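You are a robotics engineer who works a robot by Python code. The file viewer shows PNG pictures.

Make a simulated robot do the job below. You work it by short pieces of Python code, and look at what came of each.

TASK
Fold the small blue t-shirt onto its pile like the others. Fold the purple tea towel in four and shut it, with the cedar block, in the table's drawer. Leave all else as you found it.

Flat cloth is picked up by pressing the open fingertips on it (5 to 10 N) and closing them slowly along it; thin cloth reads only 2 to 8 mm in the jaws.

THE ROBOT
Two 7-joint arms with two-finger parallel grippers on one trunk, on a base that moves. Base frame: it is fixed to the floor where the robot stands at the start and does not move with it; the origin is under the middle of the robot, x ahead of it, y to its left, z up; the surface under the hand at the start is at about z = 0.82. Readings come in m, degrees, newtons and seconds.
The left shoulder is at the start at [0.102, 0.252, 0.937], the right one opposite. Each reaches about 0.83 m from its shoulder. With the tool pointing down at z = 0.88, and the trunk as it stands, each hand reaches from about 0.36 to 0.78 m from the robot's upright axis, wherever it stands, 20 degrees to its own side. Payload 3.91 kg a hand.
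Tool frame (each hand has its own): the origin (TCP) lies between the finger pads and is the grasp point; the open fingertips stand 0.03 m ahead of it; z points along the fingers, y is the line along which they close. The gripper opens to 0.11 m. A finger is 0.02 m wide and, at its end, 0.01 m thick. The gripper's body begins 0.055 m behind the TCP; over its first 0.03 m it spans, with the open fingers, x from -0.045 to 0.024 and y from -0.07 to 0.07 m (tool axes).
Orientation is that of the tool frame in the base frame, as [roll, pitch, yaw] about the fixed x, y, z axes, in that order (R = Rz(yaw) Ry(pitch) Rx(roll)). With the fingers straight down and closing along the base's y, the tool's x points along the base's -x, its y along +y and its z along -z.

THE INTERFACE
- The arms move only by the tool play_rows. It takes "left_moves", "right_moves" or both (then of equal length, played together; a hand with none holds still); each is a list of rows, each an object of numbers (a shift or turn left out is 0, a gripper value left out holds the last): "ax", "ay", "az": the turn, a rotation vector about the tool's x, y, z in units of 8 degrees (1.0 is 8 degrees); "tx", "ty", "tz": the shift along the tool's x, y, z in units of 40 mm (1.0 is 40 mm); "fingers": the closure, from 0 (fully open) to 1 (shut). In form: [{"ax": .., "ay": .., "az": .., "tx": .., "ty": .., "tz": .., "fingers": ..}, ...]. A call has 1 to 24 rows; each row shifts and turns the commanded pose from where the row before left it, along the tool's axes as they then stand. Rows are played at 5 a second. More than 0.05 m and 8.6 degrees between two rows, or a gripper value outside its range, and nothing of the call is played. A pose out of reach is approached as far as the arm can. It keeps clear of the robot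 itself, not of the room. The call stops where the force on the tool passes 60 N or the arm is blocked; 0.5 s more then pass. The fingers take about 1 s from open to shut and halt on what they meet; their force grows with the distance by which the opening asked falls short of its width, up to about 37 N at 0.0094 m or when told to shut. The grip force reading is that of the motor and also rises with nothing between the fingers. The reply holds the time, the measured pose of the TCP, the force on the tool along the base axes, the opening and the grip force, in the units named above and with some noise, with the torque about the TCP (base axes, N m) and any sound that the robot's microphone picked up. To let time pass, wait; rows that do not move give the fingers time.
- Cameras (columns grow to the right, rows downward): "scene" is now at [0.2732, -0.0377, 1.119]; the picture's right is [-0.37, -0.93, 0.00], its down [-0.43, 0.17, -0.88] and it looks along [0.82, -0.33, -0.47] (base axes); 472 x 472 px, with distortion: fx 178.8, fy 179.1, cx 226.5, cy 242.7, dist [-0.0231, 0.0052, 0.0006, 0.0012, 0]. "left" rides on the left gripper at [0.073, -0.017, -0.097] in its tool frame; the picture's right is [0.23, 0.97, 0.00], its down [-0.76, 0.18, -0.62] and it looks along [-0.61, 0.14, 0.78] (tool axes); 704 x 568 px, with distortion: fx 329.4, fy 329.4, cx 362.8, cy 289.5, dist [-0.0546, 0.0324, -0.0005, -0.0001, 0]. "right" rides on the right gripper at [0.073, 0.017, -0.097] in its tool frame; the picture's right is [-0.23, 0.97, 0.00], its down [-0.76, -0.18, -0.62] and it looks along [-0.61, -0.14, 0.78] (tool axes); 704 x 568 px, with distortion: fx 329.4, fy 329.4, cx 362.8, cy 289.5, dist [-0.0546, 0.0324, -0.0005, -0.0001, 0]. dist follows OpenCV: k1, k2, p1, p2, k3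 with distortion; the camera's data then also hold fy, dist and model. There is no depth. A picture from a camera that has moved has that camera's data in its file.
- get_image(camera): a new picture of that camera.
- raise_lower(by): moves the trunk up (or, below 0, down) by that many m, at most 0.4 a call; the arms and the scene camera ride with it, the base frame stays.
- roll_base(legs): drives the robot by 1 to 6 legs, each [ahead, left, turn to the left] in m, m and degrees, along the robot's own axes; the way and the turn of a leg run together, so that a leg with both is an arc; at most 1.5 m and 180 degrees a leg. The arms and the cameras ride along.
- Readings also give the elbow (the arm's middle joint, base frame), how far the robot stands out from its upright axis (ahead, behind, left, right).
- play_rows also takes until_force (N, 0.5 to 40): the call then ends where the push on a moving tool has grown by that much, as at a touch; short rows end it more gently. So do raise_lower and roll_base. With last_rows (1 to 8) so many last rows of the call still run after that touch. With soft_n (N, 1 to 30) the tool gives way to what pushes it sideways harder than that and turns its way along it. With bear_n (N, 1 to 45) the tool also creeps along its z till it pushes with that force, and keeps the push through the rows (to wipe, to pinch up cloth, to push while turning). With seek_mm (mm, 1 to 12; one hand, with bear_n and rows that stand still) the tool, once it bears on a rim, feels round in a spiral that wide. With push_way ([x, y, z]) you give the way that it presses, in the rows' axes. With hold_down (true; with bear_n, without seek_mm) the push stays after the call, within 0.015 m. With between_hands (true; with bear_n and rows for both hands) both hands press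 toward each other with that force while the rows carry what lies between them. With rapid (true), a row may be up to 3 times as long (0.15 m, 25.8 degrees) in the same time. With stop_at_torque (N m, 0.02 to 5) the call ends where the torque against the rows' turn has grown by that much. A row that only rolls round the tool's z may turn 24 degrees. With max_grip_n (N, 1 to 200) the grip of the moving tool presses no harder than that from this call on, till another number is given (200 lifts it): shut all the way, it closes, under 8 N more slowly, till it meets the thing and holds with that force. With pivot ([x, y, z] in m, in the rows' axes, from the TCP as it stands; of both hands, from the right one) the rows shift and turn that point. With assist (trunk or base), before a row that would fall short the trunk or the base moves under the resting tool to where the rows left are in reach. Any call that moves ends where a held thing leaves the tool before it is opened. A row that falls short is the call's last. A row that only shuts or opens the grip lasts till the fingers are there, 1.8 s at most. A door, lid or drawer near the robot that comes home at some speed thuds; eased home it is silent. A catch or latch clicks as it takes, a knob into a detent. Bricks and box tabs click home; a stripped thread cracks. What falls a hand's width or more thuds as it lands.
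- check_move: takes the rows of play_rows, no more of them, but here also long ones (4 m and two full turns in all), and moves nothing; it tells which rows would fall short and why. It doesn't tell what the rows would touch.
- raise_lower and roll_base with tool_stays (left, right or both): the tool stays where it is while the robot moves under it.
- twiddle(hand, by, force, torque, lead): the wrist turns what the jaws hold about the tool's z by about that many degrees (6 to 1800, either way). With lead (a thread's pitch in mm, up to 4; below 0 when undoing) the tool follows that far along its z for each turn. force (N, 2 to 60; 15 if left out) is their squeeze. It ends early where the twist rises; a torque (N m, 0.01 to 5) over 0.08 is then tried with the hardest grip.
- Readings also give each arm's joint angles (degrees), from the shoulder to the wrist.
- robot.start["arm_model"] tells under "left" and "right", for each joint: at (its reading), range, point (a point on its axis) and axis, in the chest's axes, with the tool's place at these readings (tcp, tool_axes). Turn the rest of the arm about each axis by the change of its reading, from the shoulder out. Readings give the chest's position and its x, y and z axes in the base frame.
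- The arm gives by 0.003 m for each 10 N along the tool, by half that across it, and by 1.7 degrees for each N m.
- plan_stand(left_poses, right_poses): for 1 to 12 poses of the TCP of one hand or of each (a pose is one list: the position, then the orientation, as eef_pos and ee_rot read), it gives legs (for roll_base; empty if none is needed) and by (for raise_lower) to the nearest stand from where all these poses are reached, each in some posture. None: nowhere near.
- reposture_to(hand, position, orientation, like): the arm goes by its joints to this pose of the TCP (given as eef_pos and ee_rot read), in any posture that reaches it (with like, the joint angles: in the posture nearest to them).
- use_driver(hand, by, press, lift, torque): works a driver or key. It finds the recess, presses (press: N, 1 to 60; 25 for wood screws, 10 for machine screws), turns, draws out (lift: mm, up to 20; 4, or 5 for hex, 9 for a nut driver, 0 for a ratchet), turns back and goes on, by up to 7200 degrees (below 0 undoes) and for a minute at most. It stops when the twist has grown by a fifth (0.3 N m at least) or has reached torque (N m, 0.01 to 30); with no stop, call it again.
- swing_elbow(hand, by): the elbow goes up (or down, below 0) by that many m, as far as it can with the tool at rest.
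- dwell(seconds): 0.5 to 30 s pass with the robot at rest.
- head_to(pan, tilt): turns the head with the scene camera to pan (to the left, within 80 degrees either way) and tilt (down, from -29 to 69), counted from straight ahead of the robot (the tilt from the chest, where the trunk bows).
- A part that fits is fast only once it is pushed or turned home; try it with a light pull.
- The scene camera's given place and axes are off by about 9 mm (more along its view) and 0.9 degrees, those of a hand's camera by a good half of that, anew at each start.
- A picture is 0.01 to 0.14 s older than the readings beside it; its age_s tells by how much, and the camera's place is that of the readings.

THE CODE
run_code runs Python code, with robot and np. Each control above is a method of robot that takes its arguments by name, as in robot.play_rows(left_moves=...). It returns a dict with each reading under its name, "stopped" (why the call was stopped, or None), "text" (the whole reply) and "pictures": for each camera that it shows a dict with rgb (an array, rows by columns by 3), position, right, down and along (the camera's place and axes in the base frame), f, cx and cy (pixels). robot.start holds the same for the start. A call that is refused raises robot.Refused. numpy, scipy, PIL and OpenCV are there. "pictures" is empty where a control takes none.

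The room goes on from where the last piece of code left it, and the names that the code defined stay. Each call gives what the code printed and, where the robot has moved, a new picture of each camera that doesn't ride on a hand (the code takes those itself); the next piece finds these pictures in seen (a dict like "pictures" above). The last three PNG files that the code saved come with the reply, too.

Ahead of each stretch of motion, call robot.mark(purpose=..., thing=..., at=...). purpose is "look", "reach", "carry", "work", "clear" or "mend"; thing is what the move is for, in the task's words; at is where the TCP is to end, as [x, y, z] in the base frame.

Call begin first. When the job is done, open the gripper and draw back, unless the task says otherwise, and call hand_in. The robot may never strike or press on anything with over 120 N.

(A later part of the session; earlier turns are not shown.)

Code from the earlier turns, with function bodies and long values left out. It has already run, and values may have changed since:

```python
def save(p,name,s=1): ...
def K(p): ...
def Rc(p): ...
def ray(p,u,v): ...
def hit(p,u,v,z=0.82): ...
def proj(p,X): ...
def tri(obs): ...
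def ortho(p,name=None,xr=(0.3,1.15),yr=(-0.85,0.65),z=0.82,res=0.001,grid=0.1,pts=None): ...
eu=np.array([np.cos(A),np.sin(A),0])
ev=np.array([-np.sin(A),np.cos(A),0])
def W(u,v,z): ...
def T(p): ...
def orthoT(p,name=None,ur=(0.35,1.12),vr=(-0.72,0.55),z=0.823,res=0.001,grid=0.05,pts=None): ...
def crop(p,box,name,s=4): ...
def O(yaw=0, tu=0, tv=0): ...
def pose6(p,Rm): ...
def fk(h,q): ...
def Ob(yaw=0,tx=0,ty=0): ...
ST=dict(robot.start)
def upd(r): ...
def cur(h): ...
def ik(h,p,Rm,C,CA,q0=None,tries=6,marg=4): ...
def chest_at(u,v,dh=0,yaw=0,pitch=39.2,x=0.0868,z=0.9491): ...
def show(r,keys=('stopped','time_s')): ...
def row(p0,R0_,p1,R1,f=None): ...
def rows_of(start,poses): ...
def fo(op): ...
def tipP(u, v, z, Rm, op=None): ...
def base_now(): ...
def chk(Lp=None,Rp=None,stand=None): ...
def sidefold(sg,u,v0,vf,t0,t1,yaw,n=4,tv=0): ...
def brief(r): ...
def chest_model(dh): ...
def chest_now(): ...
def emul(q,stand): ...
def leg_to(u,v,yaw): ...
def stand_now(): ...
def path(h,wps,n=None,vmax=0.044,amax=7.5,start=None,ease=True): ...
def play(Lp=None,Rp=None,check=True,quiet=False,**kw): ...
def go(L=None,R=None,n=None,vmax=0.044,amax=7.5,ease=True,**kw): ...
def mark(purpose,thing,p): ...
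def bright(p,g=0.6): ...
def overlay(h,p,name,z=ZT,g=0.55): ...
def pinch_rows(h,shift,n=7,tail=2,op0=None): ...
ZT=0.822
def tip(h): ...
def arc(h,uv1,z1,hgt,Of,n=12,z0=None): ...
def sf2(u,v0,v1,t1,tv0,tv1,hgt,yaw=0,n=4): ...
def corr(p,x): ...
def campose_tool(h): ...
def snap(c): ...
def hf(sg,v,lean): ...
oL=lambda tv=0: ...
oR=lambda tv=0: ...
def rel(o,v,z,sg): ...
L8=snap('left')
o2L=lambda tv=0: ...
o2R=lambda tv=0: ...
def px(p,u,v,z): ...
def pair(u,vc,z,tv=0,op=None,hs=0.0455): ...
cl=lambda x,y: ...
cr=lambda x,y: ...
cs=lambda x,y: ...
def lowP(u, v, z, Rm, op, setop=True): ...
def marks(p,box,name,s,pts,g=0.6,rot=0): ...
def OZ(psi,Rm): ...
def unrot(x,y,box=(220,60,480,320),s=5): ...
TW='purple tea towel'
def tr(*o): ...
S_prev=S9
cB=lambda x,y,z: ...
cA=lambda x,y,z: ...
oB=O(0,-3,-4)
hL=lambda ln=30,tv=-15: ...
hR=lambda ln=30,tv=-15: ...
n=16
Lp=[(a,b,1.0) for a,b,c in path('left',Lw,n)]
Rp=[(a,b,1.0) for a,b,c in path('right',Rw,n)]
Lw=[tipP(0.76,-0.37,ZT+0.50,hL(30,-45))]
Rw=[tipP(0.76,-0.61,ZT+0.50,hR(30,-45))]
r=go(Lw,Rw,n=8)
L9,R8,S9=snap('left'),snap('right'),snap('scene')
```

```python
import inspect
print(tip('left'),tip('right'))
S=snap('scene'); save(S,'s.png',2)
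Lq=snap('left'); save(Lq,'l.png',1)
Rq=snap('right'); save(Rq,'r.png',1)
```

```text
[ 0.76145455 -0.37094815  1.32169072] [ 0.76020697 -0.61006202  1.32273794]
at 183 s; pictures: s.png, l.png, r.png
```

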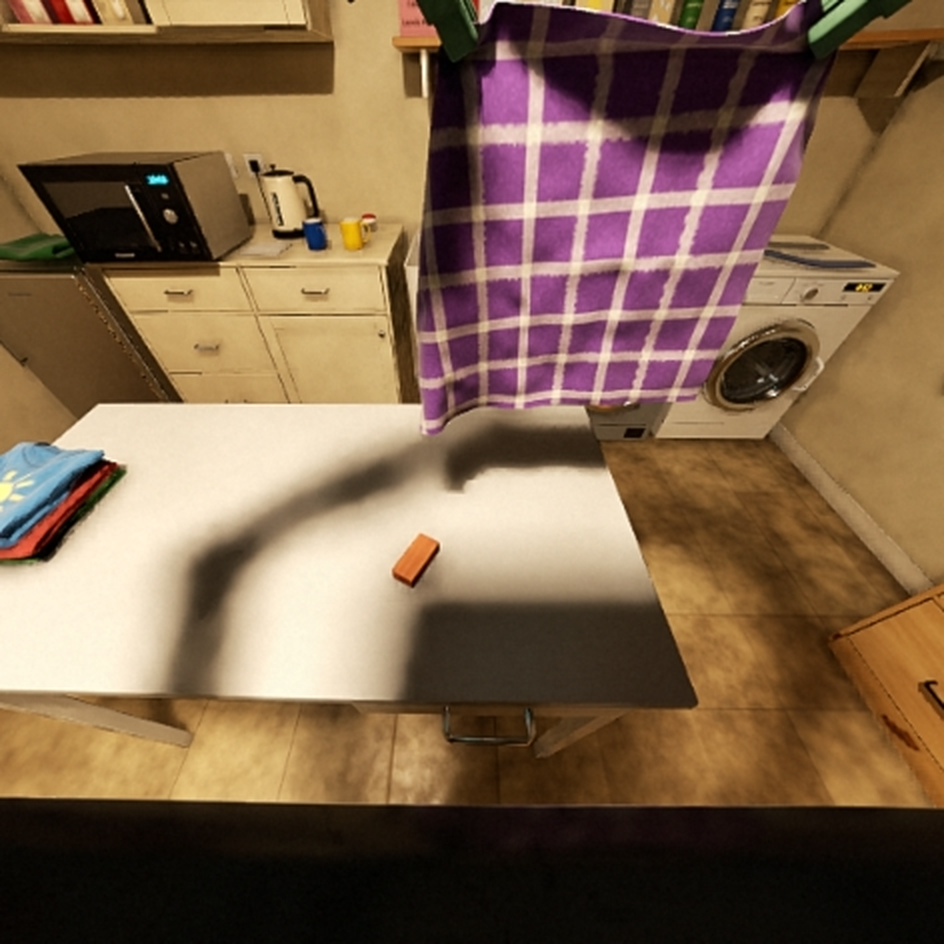

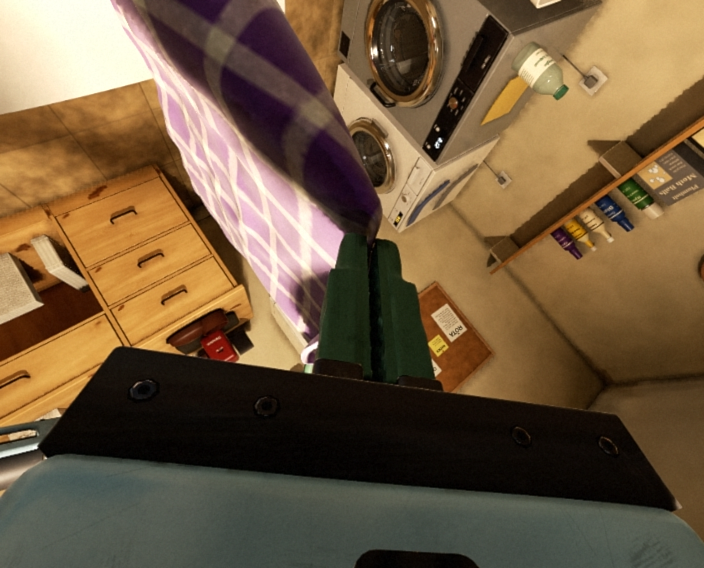

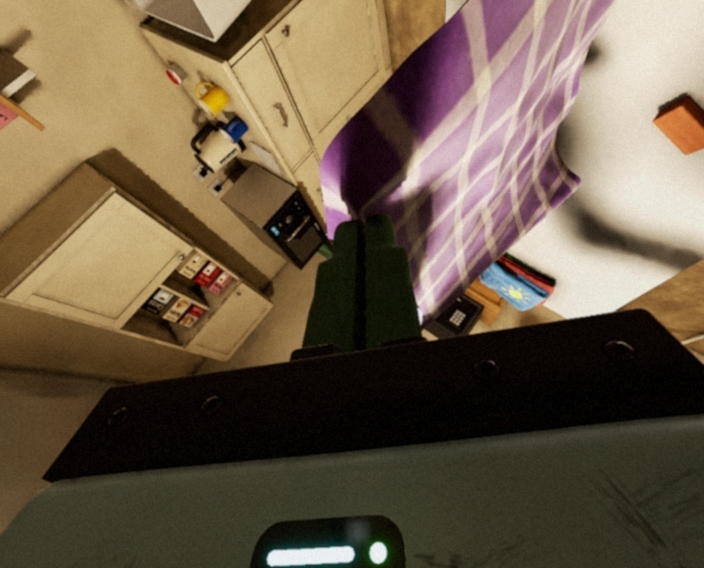

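```python
S10,L10,R10=S,Lq,Rq
crop(bright(S,0.7),(190,0,430,230),'s.png',5)
crop(bright(Rq,0.7),(300,0,640,340),'r.png',3)
crop(bright(Lq,0.6),(90,0,430,400),'l.png',3)
print(tr((S,212.5,217),(Rq,580,181)))
```

```text
(array([ 0.712, -0.324,  1.01 ]), [0.0018, 0.0018])
at 183 s; pictures: s.png, r.png, l.png
```

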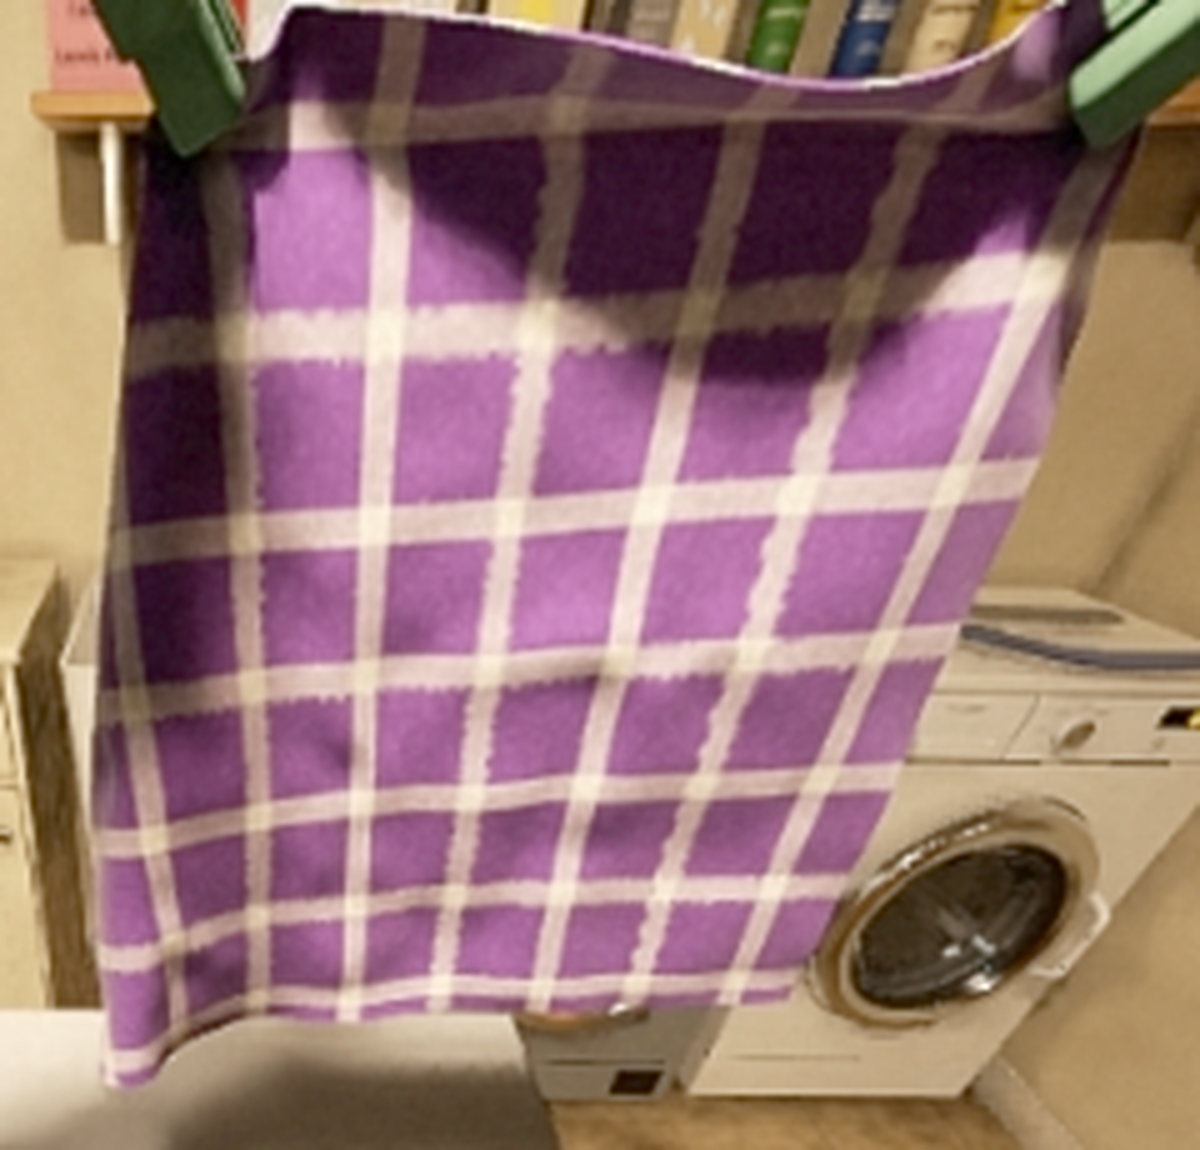

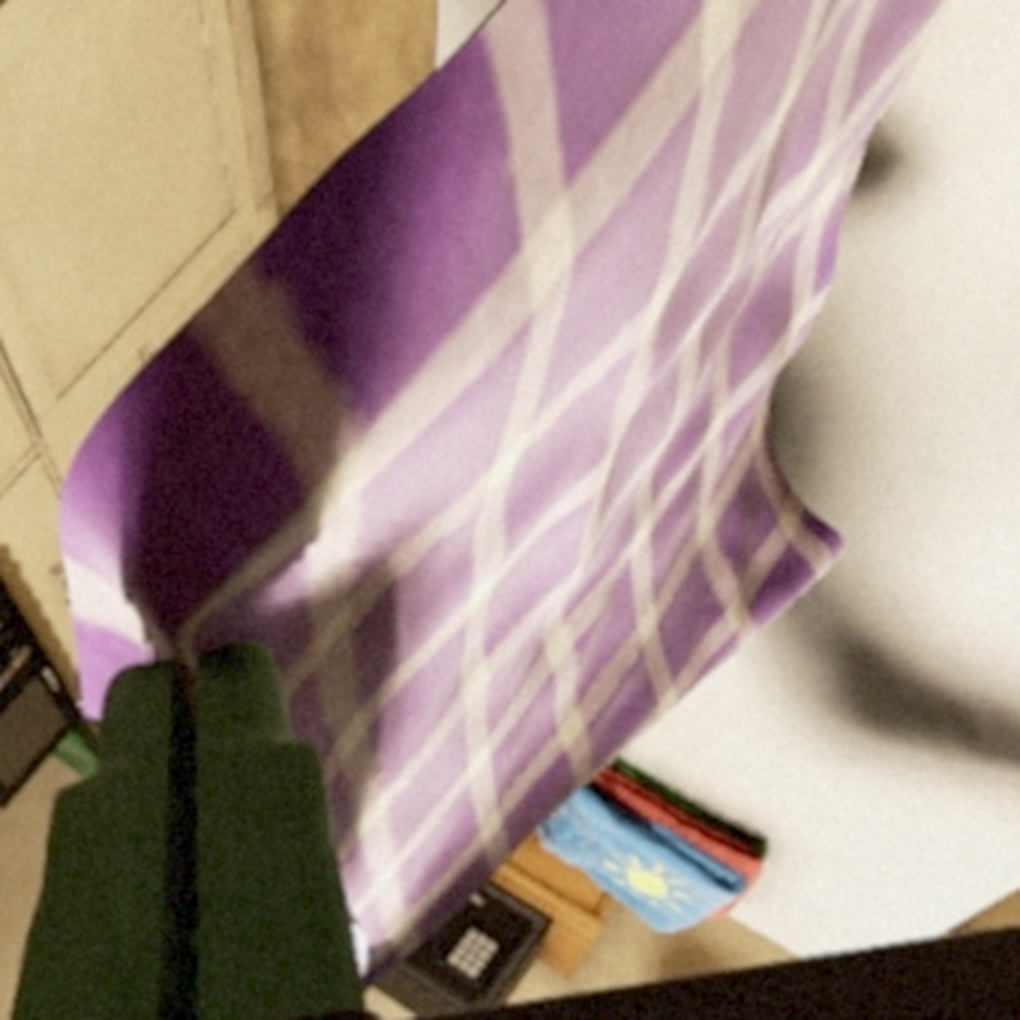

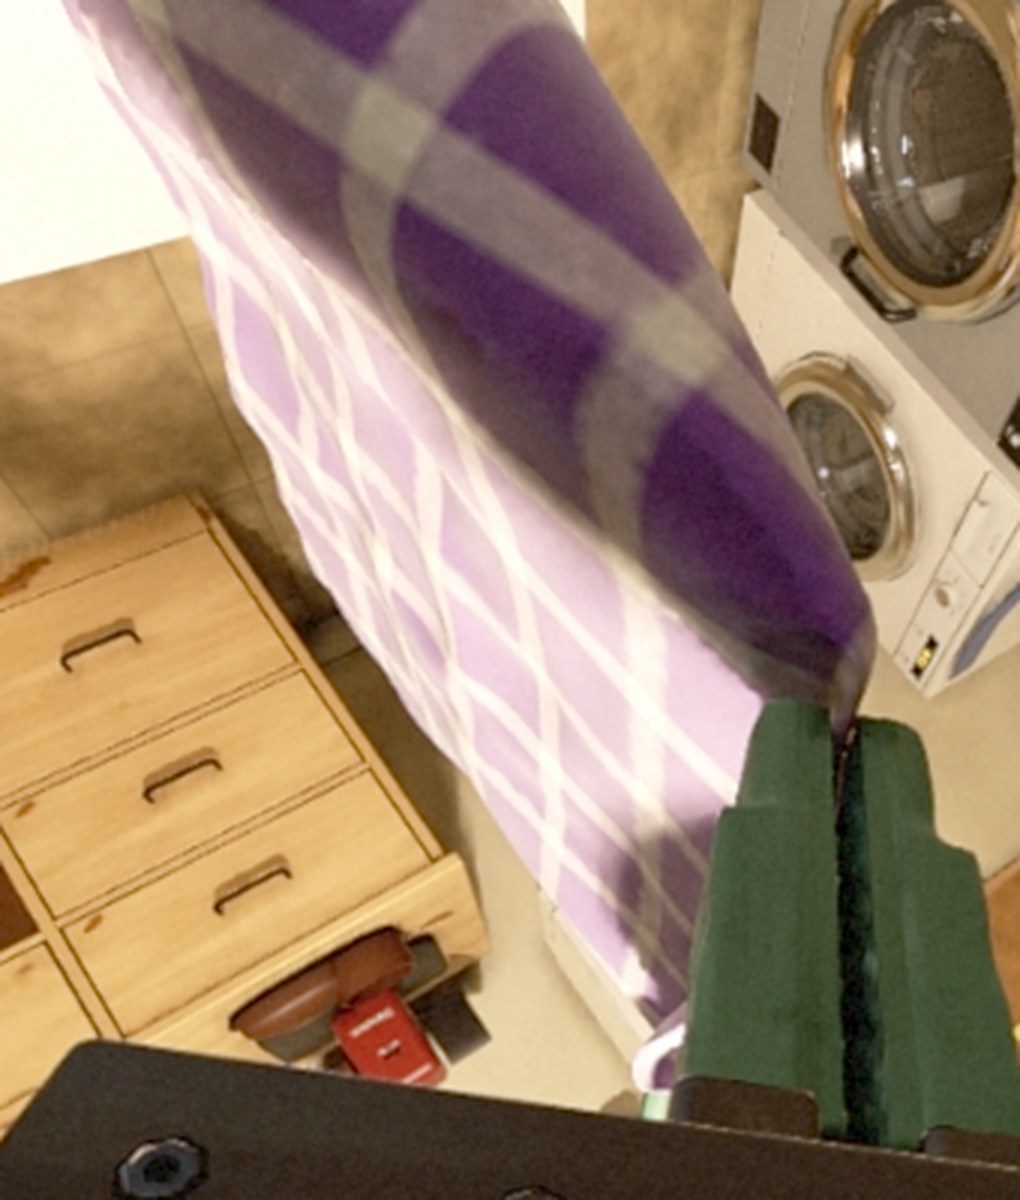

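```python
pv=[(k,v) for k,v in list(globals().items()) if isinstance(v,dict) and 'rgb' in v]
for k,v in pv: print(k,np.asarray(v['rgb']).shape[:2],np.round(T(np.array(v['position'])),2),end=' | ')
```

```text
S (472, 472) [ 0.37 -0.36  1.3 ] | L (568, 704) [0.41 0.02 1.11] | R (568, 704) [ 0.34 -0.34  1.18] | S1 (472, 472) [0.22 0.04 1.18] | S2 (472, 472) [ 0.42 -0.14  1.29] | L2 (568, 704) [ 0.61 -0.04  1.21] | R2 (568, 704) [ 0.72 -0.39  1.28] | L3 (568, 704) [0.58 0.01 0.97] | R3 (568, 704) [0.74 0.17 0.93] | L4 (568, 704) [0.6  0.   0.95] | R4 (568, 704) [0.74 0.14 0.91] | L5 (568, 704) [ 0.58 -0.13  1.09] | R5 (568, 704) [ 0.74 -0.21  1.08] | S5 (472, 472) [ 0.42 -0.14  1.29] | L6 (568, 704) [ 0.44 -0.19  1.09] | R6 (568, 704) [ 0.4  -0.37  1.08] | S6 (472, 472) [ 0.43 -0.02  1.29] | pf (568, 704) [0.74 0.17 0.93] | Lc (568, 704) [0.58 0.   0.97] | L7 (568, 704) [0.9  0.08 0.96] | R7 (568, 704) [ 0.9  -0.22  0.97] | L8 (568, 704) [ 0.55 -0.09  0.96] | R8 (568, 704) [ 0.69 -0.73  1.37] | L9 (568, 704) [ 0.7  -0.24  1.36] | R9 (568, 704) [ 0.5  -0.21  1.1 ] | S9 (472, 472) [ 0.37 -0.36  1.3 ] | R6c (568, 704) [ 0.4  -0.37  1.08] | R2c (568, 704) [ 0.72 -0.39  1.28] | Rc0 (568, 704) [ 0.35 -0.34  1.18] | S_prev (472, 472) [ 0.37 -0.36  1.29] | Lq (568, 704) [ 0.7  -0.24  1.36] | Rq (568, 704) [ 0.69 -0.73  1.37] | S10 (472, 472) [ 0.37 -0.36  1.3 ] | L10 (568, 704) [ 0.7  -0.24  1.36] | R10 (568, 704) [ 0.69 -0.73  1.37] |
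at 183 s; pictures: none, as the robot has not moved
```

```python
save(bright(L8,0.6),'a.png',1.5); save(bright(L9,0.6),'b.png',1.5); crop(bright(S_prev,0.7),(160,0,472,312),'c.png',3)
```

```text
at 183 s; pictures: a.png, b.png, c.png
```

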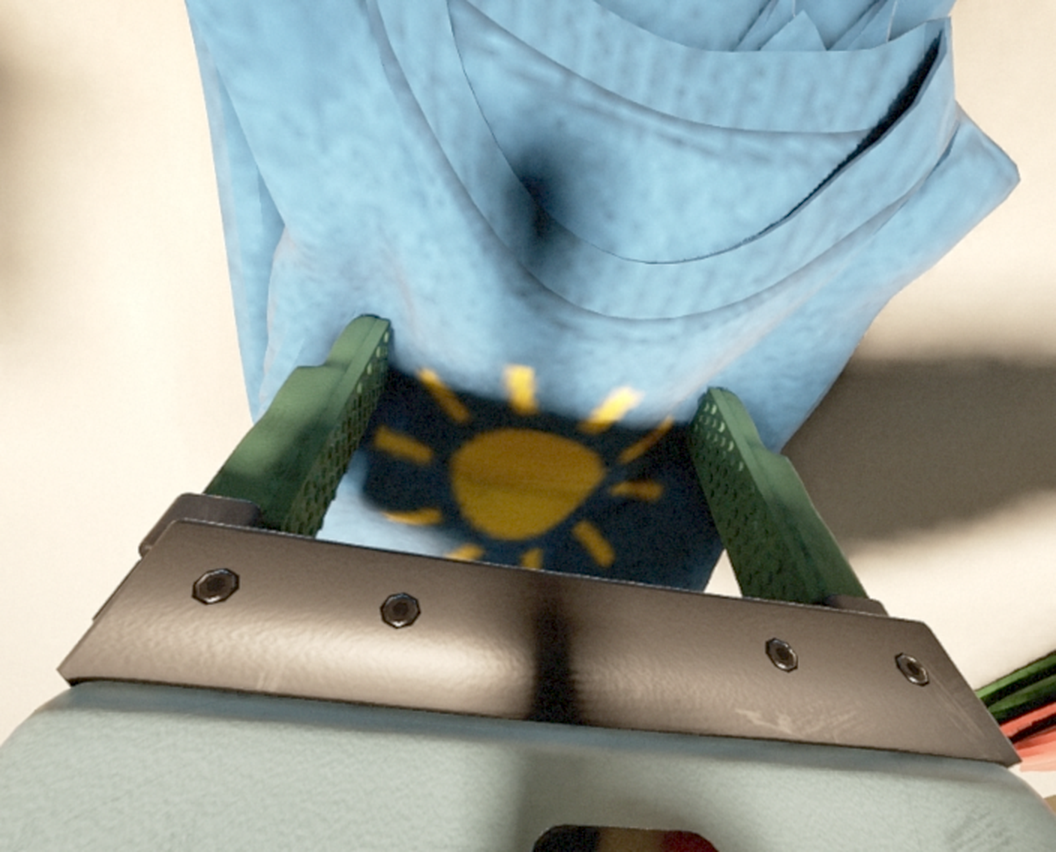

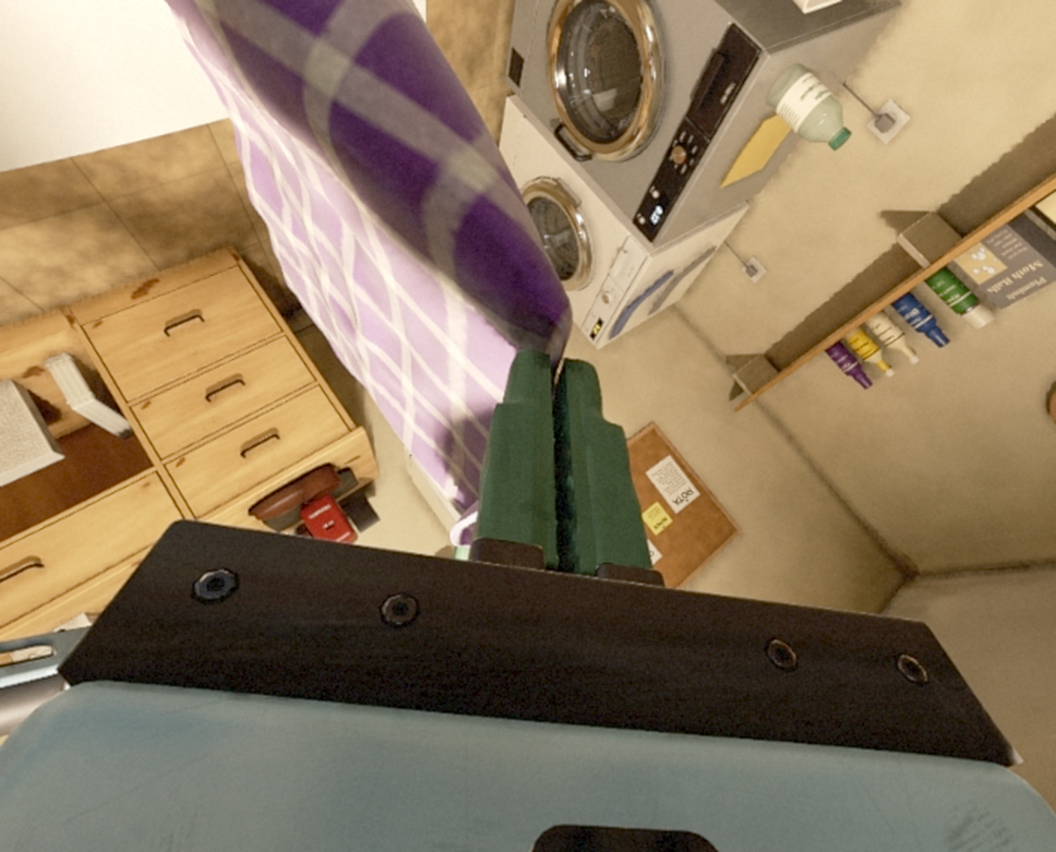

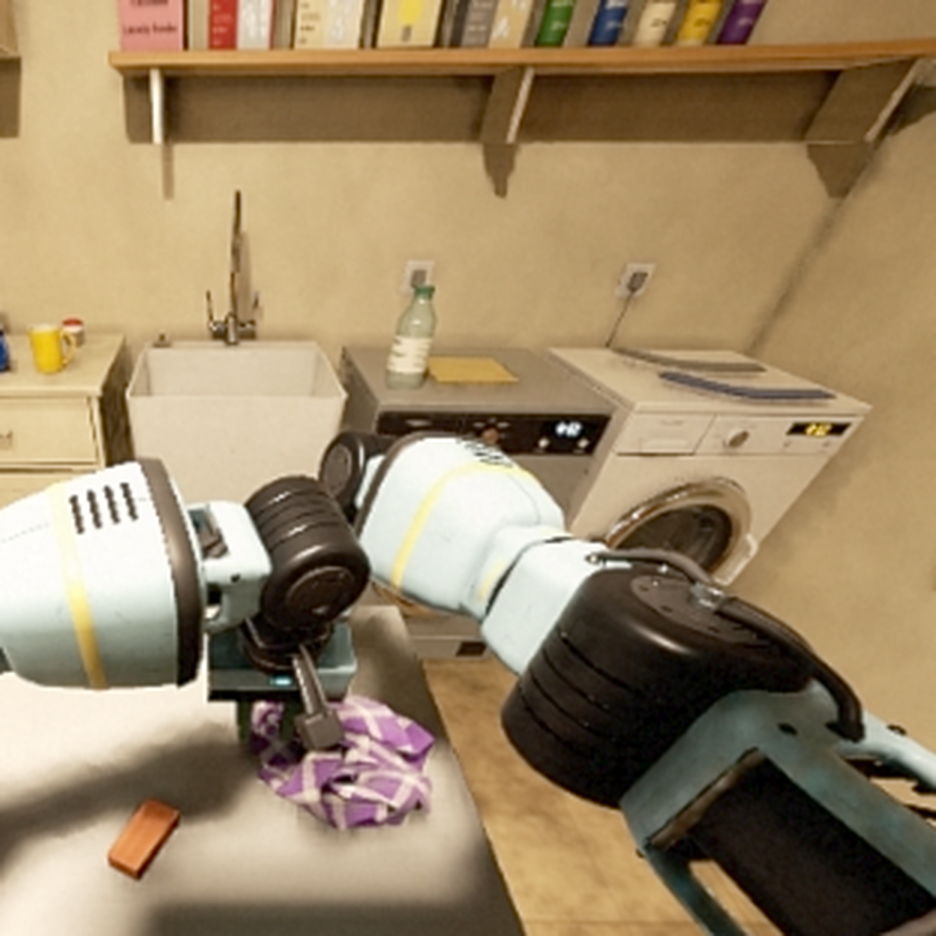

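```python
def sp(x,y): return (190+x/5-0.4,y/5-0.4)
def lp(x,y): return (90+x/3-0.33,y/3-0.33)
def rp(x,y): return (300+x/3-0.33,y/3-0.33)
for a in [(115,545),(135,350),(130,700)]:
    for b in [(680,340),(380,140)]:
        print(a,b,tr((S10,*sp(*a)),(L10,*lp(*b))))
print('edge')
for b in [(760,690),(600,550),(400,350),(190,130),(850,660)]:
    o,d=ray(L10,*lp(*b)); print(b,[np.round(T(o+d*t),3) for t in (0.11,0.13,0.15,0.18)])
# crossings of main sheet on plane u=0.76
def hu(p,x,y,u):
    o,d=ray(p,x,y); o=T(o); d=np.array([d@eu,d@ev,d[2]]); return np.round(o+d*(u-o[0])/d[0],3)
for row in [[(390,125),(565,115),(745,110)],[(235,345),(388,335),(535,320),(705,300),(860,290),(1040,275)],[(245,540),(377,525),(510,518),(650,505),(795,495),(955,480)],[(255,1000),(350,1000),(440,1000),(542,995),(645,990),(735,985),(790,995)]]:
    print([hu(S10,*sp(*q),0.77)[1:] for q in row])
```

```text
(115, 545) (680, 340) (array([ 0.774, -0.344,  1.239]), [0.0222, 0.0222])
(115, 545) (380, 140) (array([ 0.748, -0.335,  1.227]), [0.0023, 0.0023])
(135, 350) (680, 340) (array([ 0.766, -0.34 ,  1.273]), [0.0013, 0.0013])
(135, 350) (380, 140) (array([ 0.739, -0.33 ,  1.266]), [0.0163, 0.0163])
(130, 700) (680, 340) (array([ 0.781, -0.357,  1.204]), [0.0425, 0.0425])
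(130, 700) (380, 140) (array([ 0.757, -0.348,  1.185]), [0.0169, 0.0169])
edge
(760, 690) [array([ 0.741, -0.336,  1.322]), array([ 0.749, -0.353,  1.315]), array([ 0.757, -0.37 ,  1.308]), array([ 0.77 , -0.395,  1.298])]
(600, 550) [array([ 0.734, -0.329,  1.302]), array([ 0.74 , -0.345,  1.292]), array([ 0.747, -0.361,  1.282]), array([ 0.757, -0.384,  1.266])]
(400, 350) [array([ 0.725, -0.316,  1.282]), array([ 0.73 , -0.33 ,  1.269]), array([ 0.735, -0.343,  1.255]), array([ 0.743, -0.364,  1.234])]
(190, 130) [array([ 0.717, -0.303,  1.269]), array([ 0.721, -0.314,  1.253]), array([ 0.724, -0.325,  1.237]), array([ 0.73 , -0.342,  1.212])]
(850, 660) [array([ 0.75 , -0.332,  1.325]), array([ 0.76 , -0.349,  1.319]), array([ 0.77 , -0.365,  1.313]), array([ 0.784, -0.39 ,  1.304])]
[array([-0.416,  1.321]), array([-0.465,  1.323]), array([-0.516,  1.324])]
[array([-0.374,  1.275]), array([-0.423,  1.278]), array([-0.469,  1.282]), array([-0.521,  1.286]), array([-0.568,  1.289]), array([-0.622,  1.292])]
[array([-0.379,  1.223]), array([-0.427,  1.228]), array([-0.475,  1.23 ]), array([-0.523,  1.234]), array([-0.574,  1.238]), array([-0.627,  1.243])]
[array([-0.395,  1.023]), array([-0.445,  1.024]), array([-0.492,  1.025]), array([-0.545,  1.028]), array([-0.598,  1.032]), array([-0.643,  1.036]), array([-0.675,  1.03 ])]
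at 183 s; pictures: none, as the robot has not moved
```

```python
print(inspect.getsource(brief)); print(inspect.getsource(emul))
print(ST['text'][:1500])
def laywps(su):
    L=[tipP(0.47,0.065,1.19,hL(28,-20)),tipP(0.435,0.065,1.10,hL(25,-12)),tipP(0.47,0.065,0.99,hL(20,-10)),tipP(0.58,0.065,0.90,hL(12,-5)),tipP(0.735,0.065,0.835,hL(5,0))]
    R=[tipP(0.47,-0.175,1.18,hR(28,-20)),tipP(0.435,-0.175,1.09,hR(25,-12)),tipP(0.47,-0.175,0.98,hR(20,-10)),tipP(0.58,-0.175,0.895,hR(12,-5)),tipP(0.725,-0.175,0.83,hR(5,0))]
    return L,R
for su in (0.02,0.06,0.10,0.14):
    L_,R_=laywps(su)
    print(su,brief(chk(L_,R_,stand=(su,-0.03,0,0.2))))
```

```text
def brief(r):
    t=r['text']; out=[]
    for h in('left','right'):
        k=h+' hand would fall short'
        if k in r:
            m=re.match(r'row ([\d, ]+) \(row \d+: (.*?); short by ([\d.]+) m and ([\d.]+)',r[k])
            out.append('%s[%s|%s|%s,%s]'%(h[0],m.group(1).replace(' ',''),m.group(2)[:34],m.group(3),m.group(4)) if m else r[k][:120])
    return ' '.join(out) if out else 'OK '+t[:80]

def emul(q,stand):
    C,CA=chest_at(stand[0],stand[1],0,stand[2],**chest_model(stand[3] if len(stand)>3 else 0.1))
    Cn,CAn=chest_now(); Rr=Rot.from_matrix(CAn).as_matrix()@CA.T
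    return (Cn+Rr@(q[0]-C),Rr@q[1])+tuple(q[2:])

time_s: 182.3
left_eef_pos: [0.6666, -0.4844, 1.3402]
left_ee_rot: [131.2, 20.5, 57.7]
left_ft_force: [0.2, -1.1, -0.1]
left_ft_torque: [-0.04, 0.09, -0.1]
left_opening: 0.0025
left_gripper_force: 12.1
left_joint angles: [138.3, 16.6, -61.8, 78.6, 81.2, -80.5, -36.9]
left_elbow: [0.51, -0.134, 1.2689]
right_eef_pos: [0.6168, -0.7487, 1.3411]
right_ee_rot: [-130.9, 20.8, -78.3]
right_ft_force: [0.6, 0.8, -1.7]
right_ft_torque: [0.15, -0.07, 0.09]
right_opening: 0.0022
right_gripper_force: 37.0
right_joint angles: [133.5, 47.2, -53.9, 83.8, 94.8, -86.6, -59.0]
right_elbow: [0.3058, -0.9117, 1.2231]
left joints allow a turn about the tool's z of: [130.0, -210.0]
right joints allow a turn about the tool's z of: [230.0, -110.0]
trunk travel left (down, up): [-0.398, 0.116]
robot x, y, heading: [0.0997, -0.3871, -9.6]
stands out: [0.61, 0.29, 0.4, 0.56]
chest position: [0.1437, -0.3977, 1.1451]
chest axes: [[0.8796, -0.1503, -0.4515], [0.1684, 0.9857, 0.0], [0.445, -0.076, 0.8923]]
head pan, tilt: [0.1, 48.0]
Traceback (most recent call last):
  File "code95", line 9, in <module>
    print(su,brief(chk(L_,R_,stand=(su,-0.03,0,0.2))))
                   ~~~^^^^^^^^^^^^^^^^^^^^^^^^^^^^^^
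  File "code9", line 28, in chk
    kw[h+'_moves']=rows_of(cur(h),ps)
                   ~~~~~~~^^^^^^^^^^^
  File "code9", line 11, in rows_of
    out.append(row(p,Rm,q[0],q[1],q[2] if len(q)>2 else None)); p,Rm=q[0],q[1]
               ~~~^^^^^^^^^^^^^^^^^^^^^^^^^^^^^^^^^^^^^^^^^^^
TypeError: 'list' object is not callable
at 183 s; pictures: none, as the robot has not moved
```

```python
import linecache
src=''.join(linecache.getlines('code9'))
exec(src[src.index('def row('):src.index('def rows_of')])
print(O, hL(0,0).round(2), ZT)
for su in (0.02,0.06,0.10,0.14):
    L_,R_=laywps(su)
    print(su,brief(chk(L_,R_,stand=(su,-0.03,0,0.2))))
```

```text
<function O at 0x7f4cece1dd00> [[ 0.18  0.98  0.  ]
 [ 0.98 -0.18  0.  ]
 [ 0.    0.   -1.  ]] 0.822
0.02 l[5|the arm is stretched|0.03,1.0] r[5|the arm is stretched|0.014,1.0]
0.06 OK every row is in reach
0.1 OK every row is in reach
0.14 l[1,2,3|the arm would meet the robot's bod|0.146,12.0] r[2,3|joint 4 at its end (1 is at the sh|0.014,1.0]
at 183 s; pictures: scene
```

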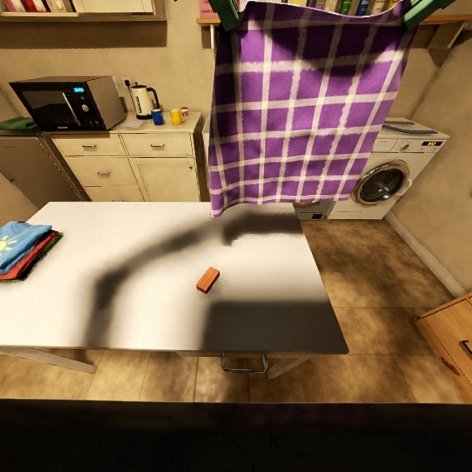

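```python
L_=[tipP(0.455,0.065,1.20,hL(28,-20)),tipP(0.425,0.065,1.13,hL(25,-12)),tipP(0.43,0.065,1.05,hL(22,-10))]
R_=[tipP(0.455,-0.175,1.19,hR(28,-20)),tipP(0.425,-0.175,1.12,hR(25,-12)),tipP(0.43,-0.175,1.04,hR(22,-10))]
b=brief(chk(L_,R_,stand=(0.075,-0.03,0,0.2))); print(b)
if b.startswith('OK'):
    mark('carry',TW,R_[-1])
    r=robot.roll_base(legs=[leg_to(0.075,-0.03,0)]); upd(r); print(r['stopped'],stand_now(),tip('left'),tip('right'))
    go(L=L_,R=R_,vmax=0.035)
    S=snap('scene'); save(S,'s.png',2)
    Lq=snap('left'); save(bright(Lq,0.7),'l.png',1)
    Rq=snap('right'); save(bright(Rq,0.7),'r.png',1)
```

```text
OK every row is in reach
None [ 0.076 -0.041  0.3  ] [ 0.66783043 -0.05069427  1.32086597] [ 0.66535101 -0.28967672  1.32253794]
stopped: None t 190.6
left T [0.4251 0.075  1.0782] rot [168.8, 21.7, 75.1] F [-0.3, -1.5, -0.6] open 0.0025 g 11.8 q [115.4, 46.7, -62.1, 137.7, 98.8, -86.7, 0.2] elb [0.39 0.44 1.14]
right T [ 0.4236 -0.1869  1.0673] rot [-169.0, 22.0, -96.4] F [0.5, 1.8, -0.6] open 0.0022 g 37.1 q [115.8, 55.3, -64.4, 140.0, 100.6, -83.1, -5.2] elb [ 0.35 -0.55  1.15]
at 192 s; pictures: scene, s.png, l.png, r.png
```

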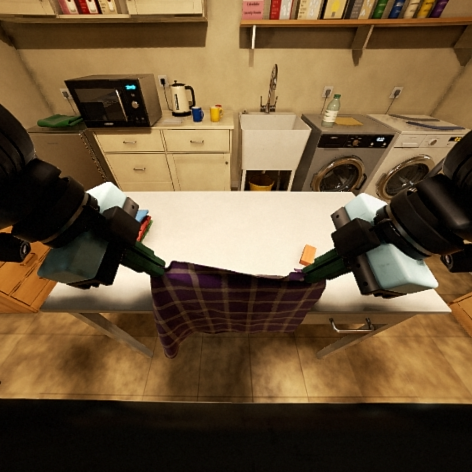

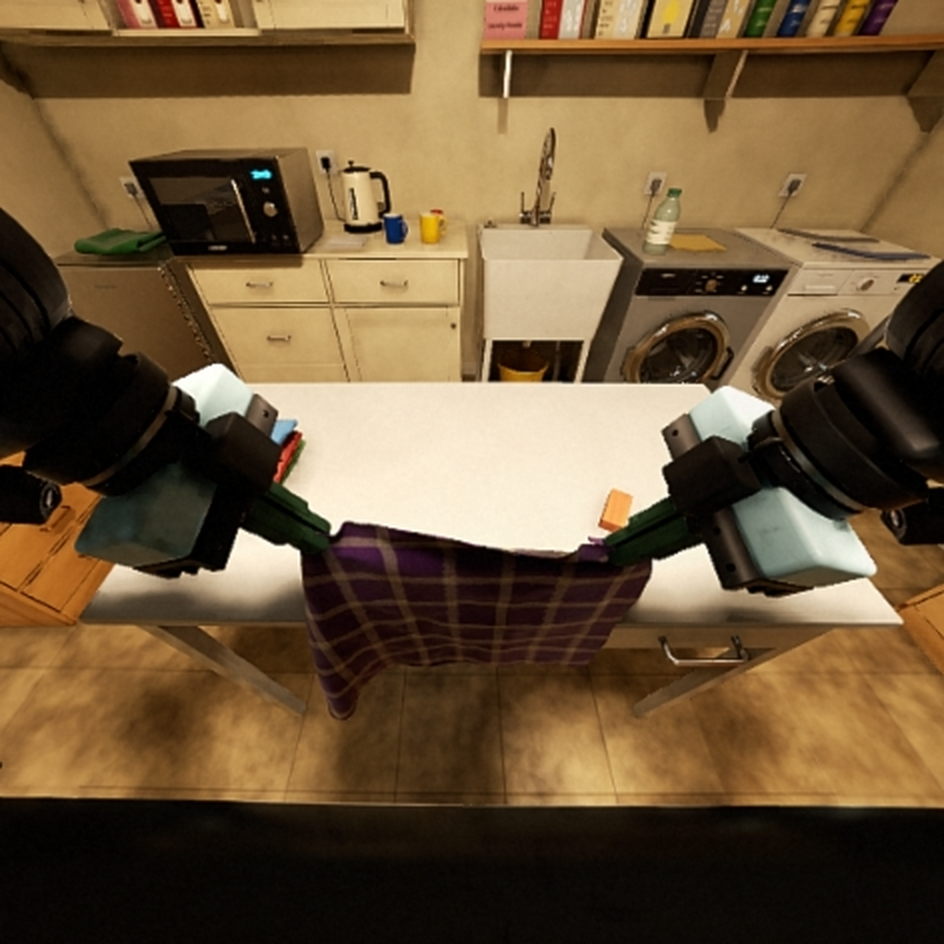

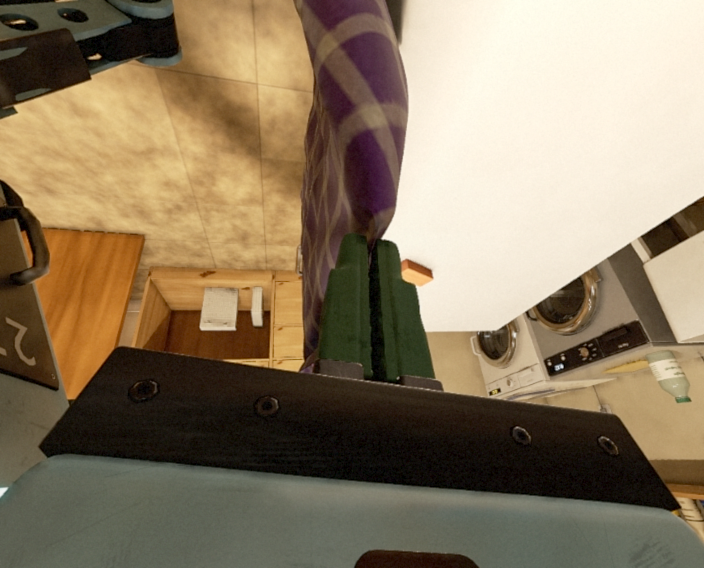

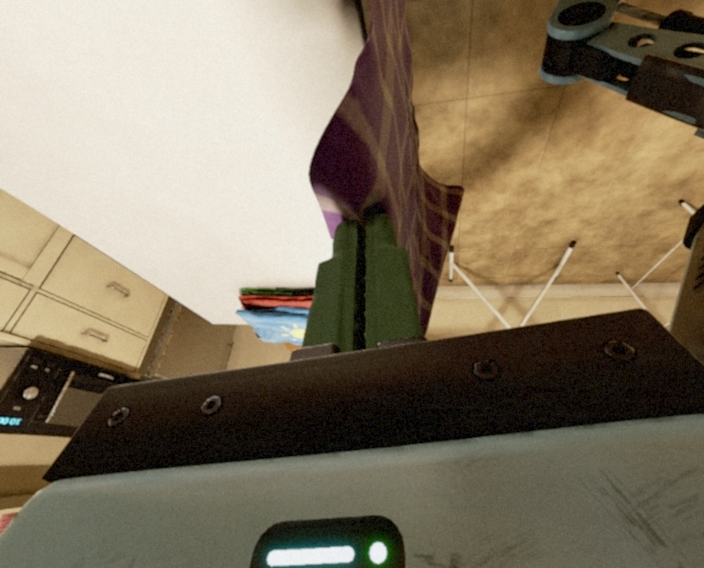

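```python
S11,L11,R11=S,Lq,Rq
crop(bright(S,0.45),(130,240,340,375),'s.png',6)
crop(bright(Rq,0.5),(290,0,490,360),'r.png',3)
print(tr((S,170,359),(Rq,462,188)))
```

```text
(array([0.364, 0.113, 0.737]), [0.002, 0.002])
at 192 s; pictures: s.png, r.png
```

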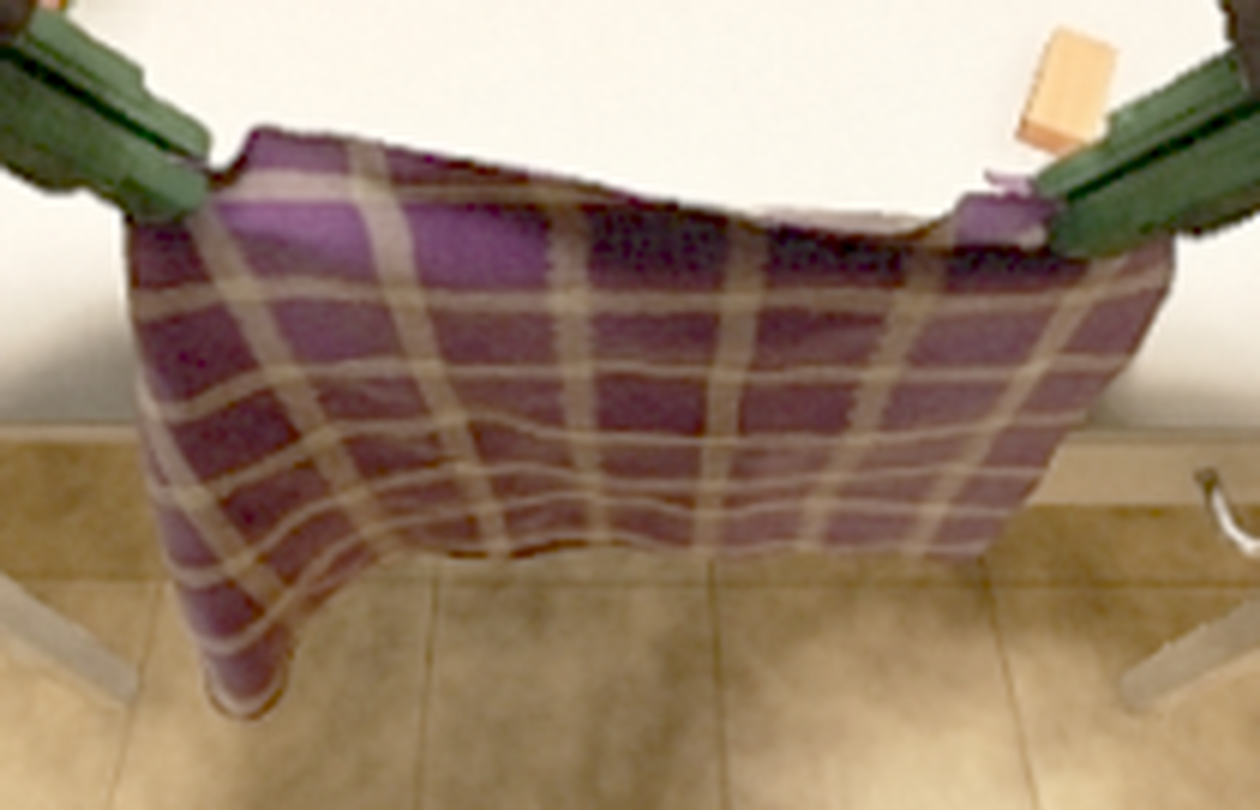

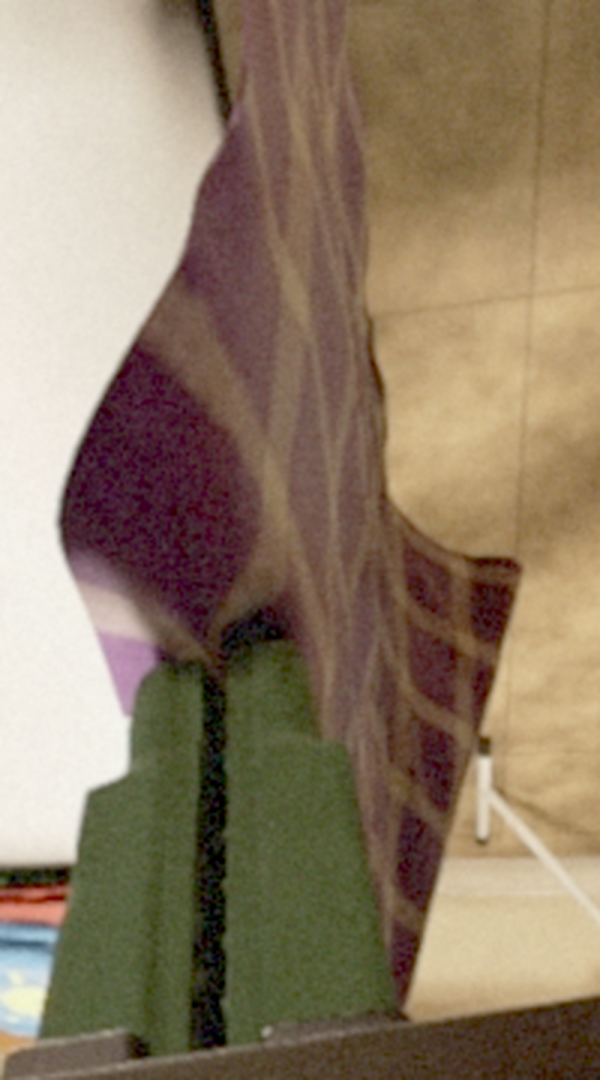

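```python
L_=[tipP(0.49,0.065,0.985,hL(18,-8)),tipP(0.59,0.065,0.905,hL(12,-2)),tipP(0.728,0.065,0.842,hL(6,4))]
R_=[tipP(0.485,-0.175,0.977,hR(18,-8)),tipP(0.58,-0.175,0.90,hR(12,-2)),tipP(0.712,-0.175,0.834,hR(6,4))]
mark('work',TW,R_[-1])
go(L=L_,R=R_,vmax=0.026)
S=snap('scene'); orthoT(S,'s.png',ur=(0.35,0.9),vr=(-0.38,0.3),res=0.0007)
Lq=snap('left'); save(bright(Lq,0.7),'l.png',1)
Rq=snap('right'); save(bright(Rq,0.7),'r.png',1)
```

```text
stopped: None t 195.5
left T [0.7289 0.0699 0.8687] rot [-175.4, 6.0, 80.2] F [-1.2, -3.2, -0.2] open 0.0025 g 11.5 q [106.3, 7.1, -80.6, 39.0, 84.7, -87.6, -58.7] elb [0.47 0.22 1.08]
right T [ 0.7138 -0.177   0.8621] rot [175.7, 5.7, -100.6] F [0.7, 3.8, -0.8] open 0.0022 g 37.8 q [105.5, 15.2, -82.8, 51.0, 86.1, -86.6, -54.9] elb [ 0.46 -0.35  1.08]
at 196 s; pictures: scene, s.png, l.png, r.png
```

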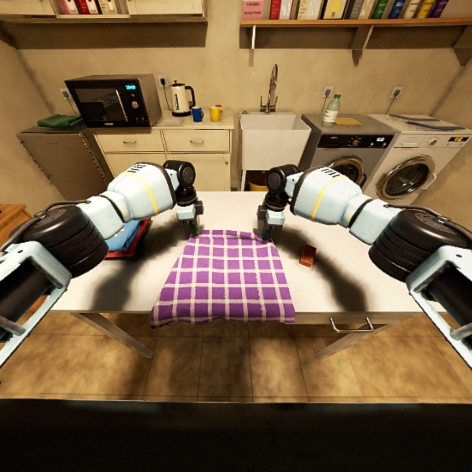

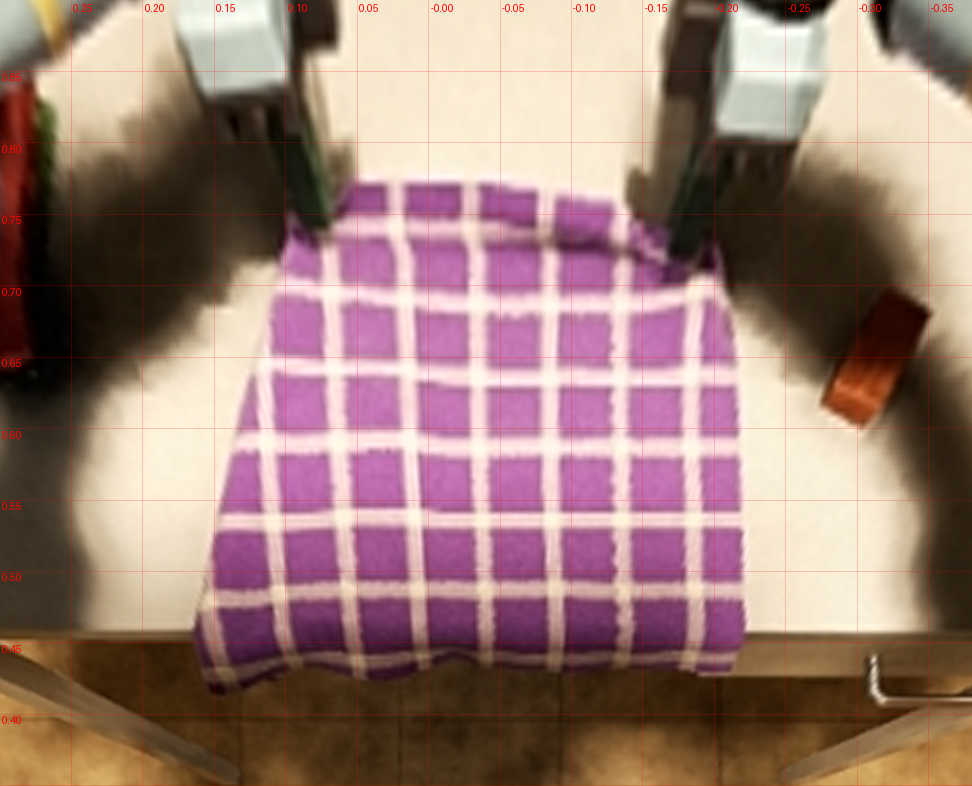

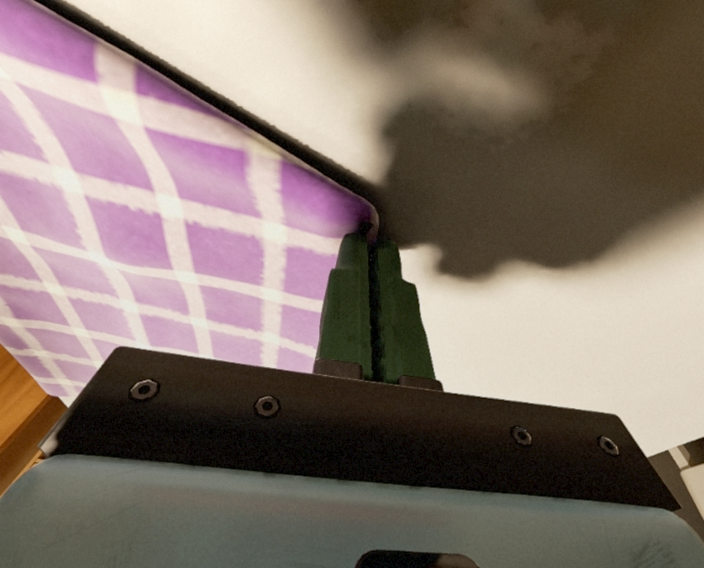

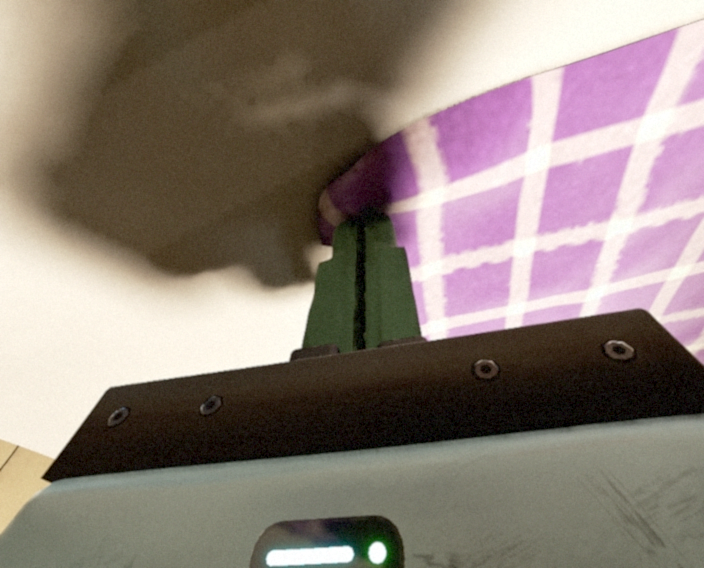

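```python
S12,L12,R12=S,Lq,Rq
crop(bright(S,0.8),(135,215,310,340),'s.png',7)
crop(bright(Lq,1.0),(0,0,440,400),'l.png',3)
orthoT(Lq,'r.png',ur=(0.38,0.82),vr=(-0.25,0.22),res=0.0005,z=0.826)
```

```text
at 196 s; pictures: s.png, l.png, r.png
```

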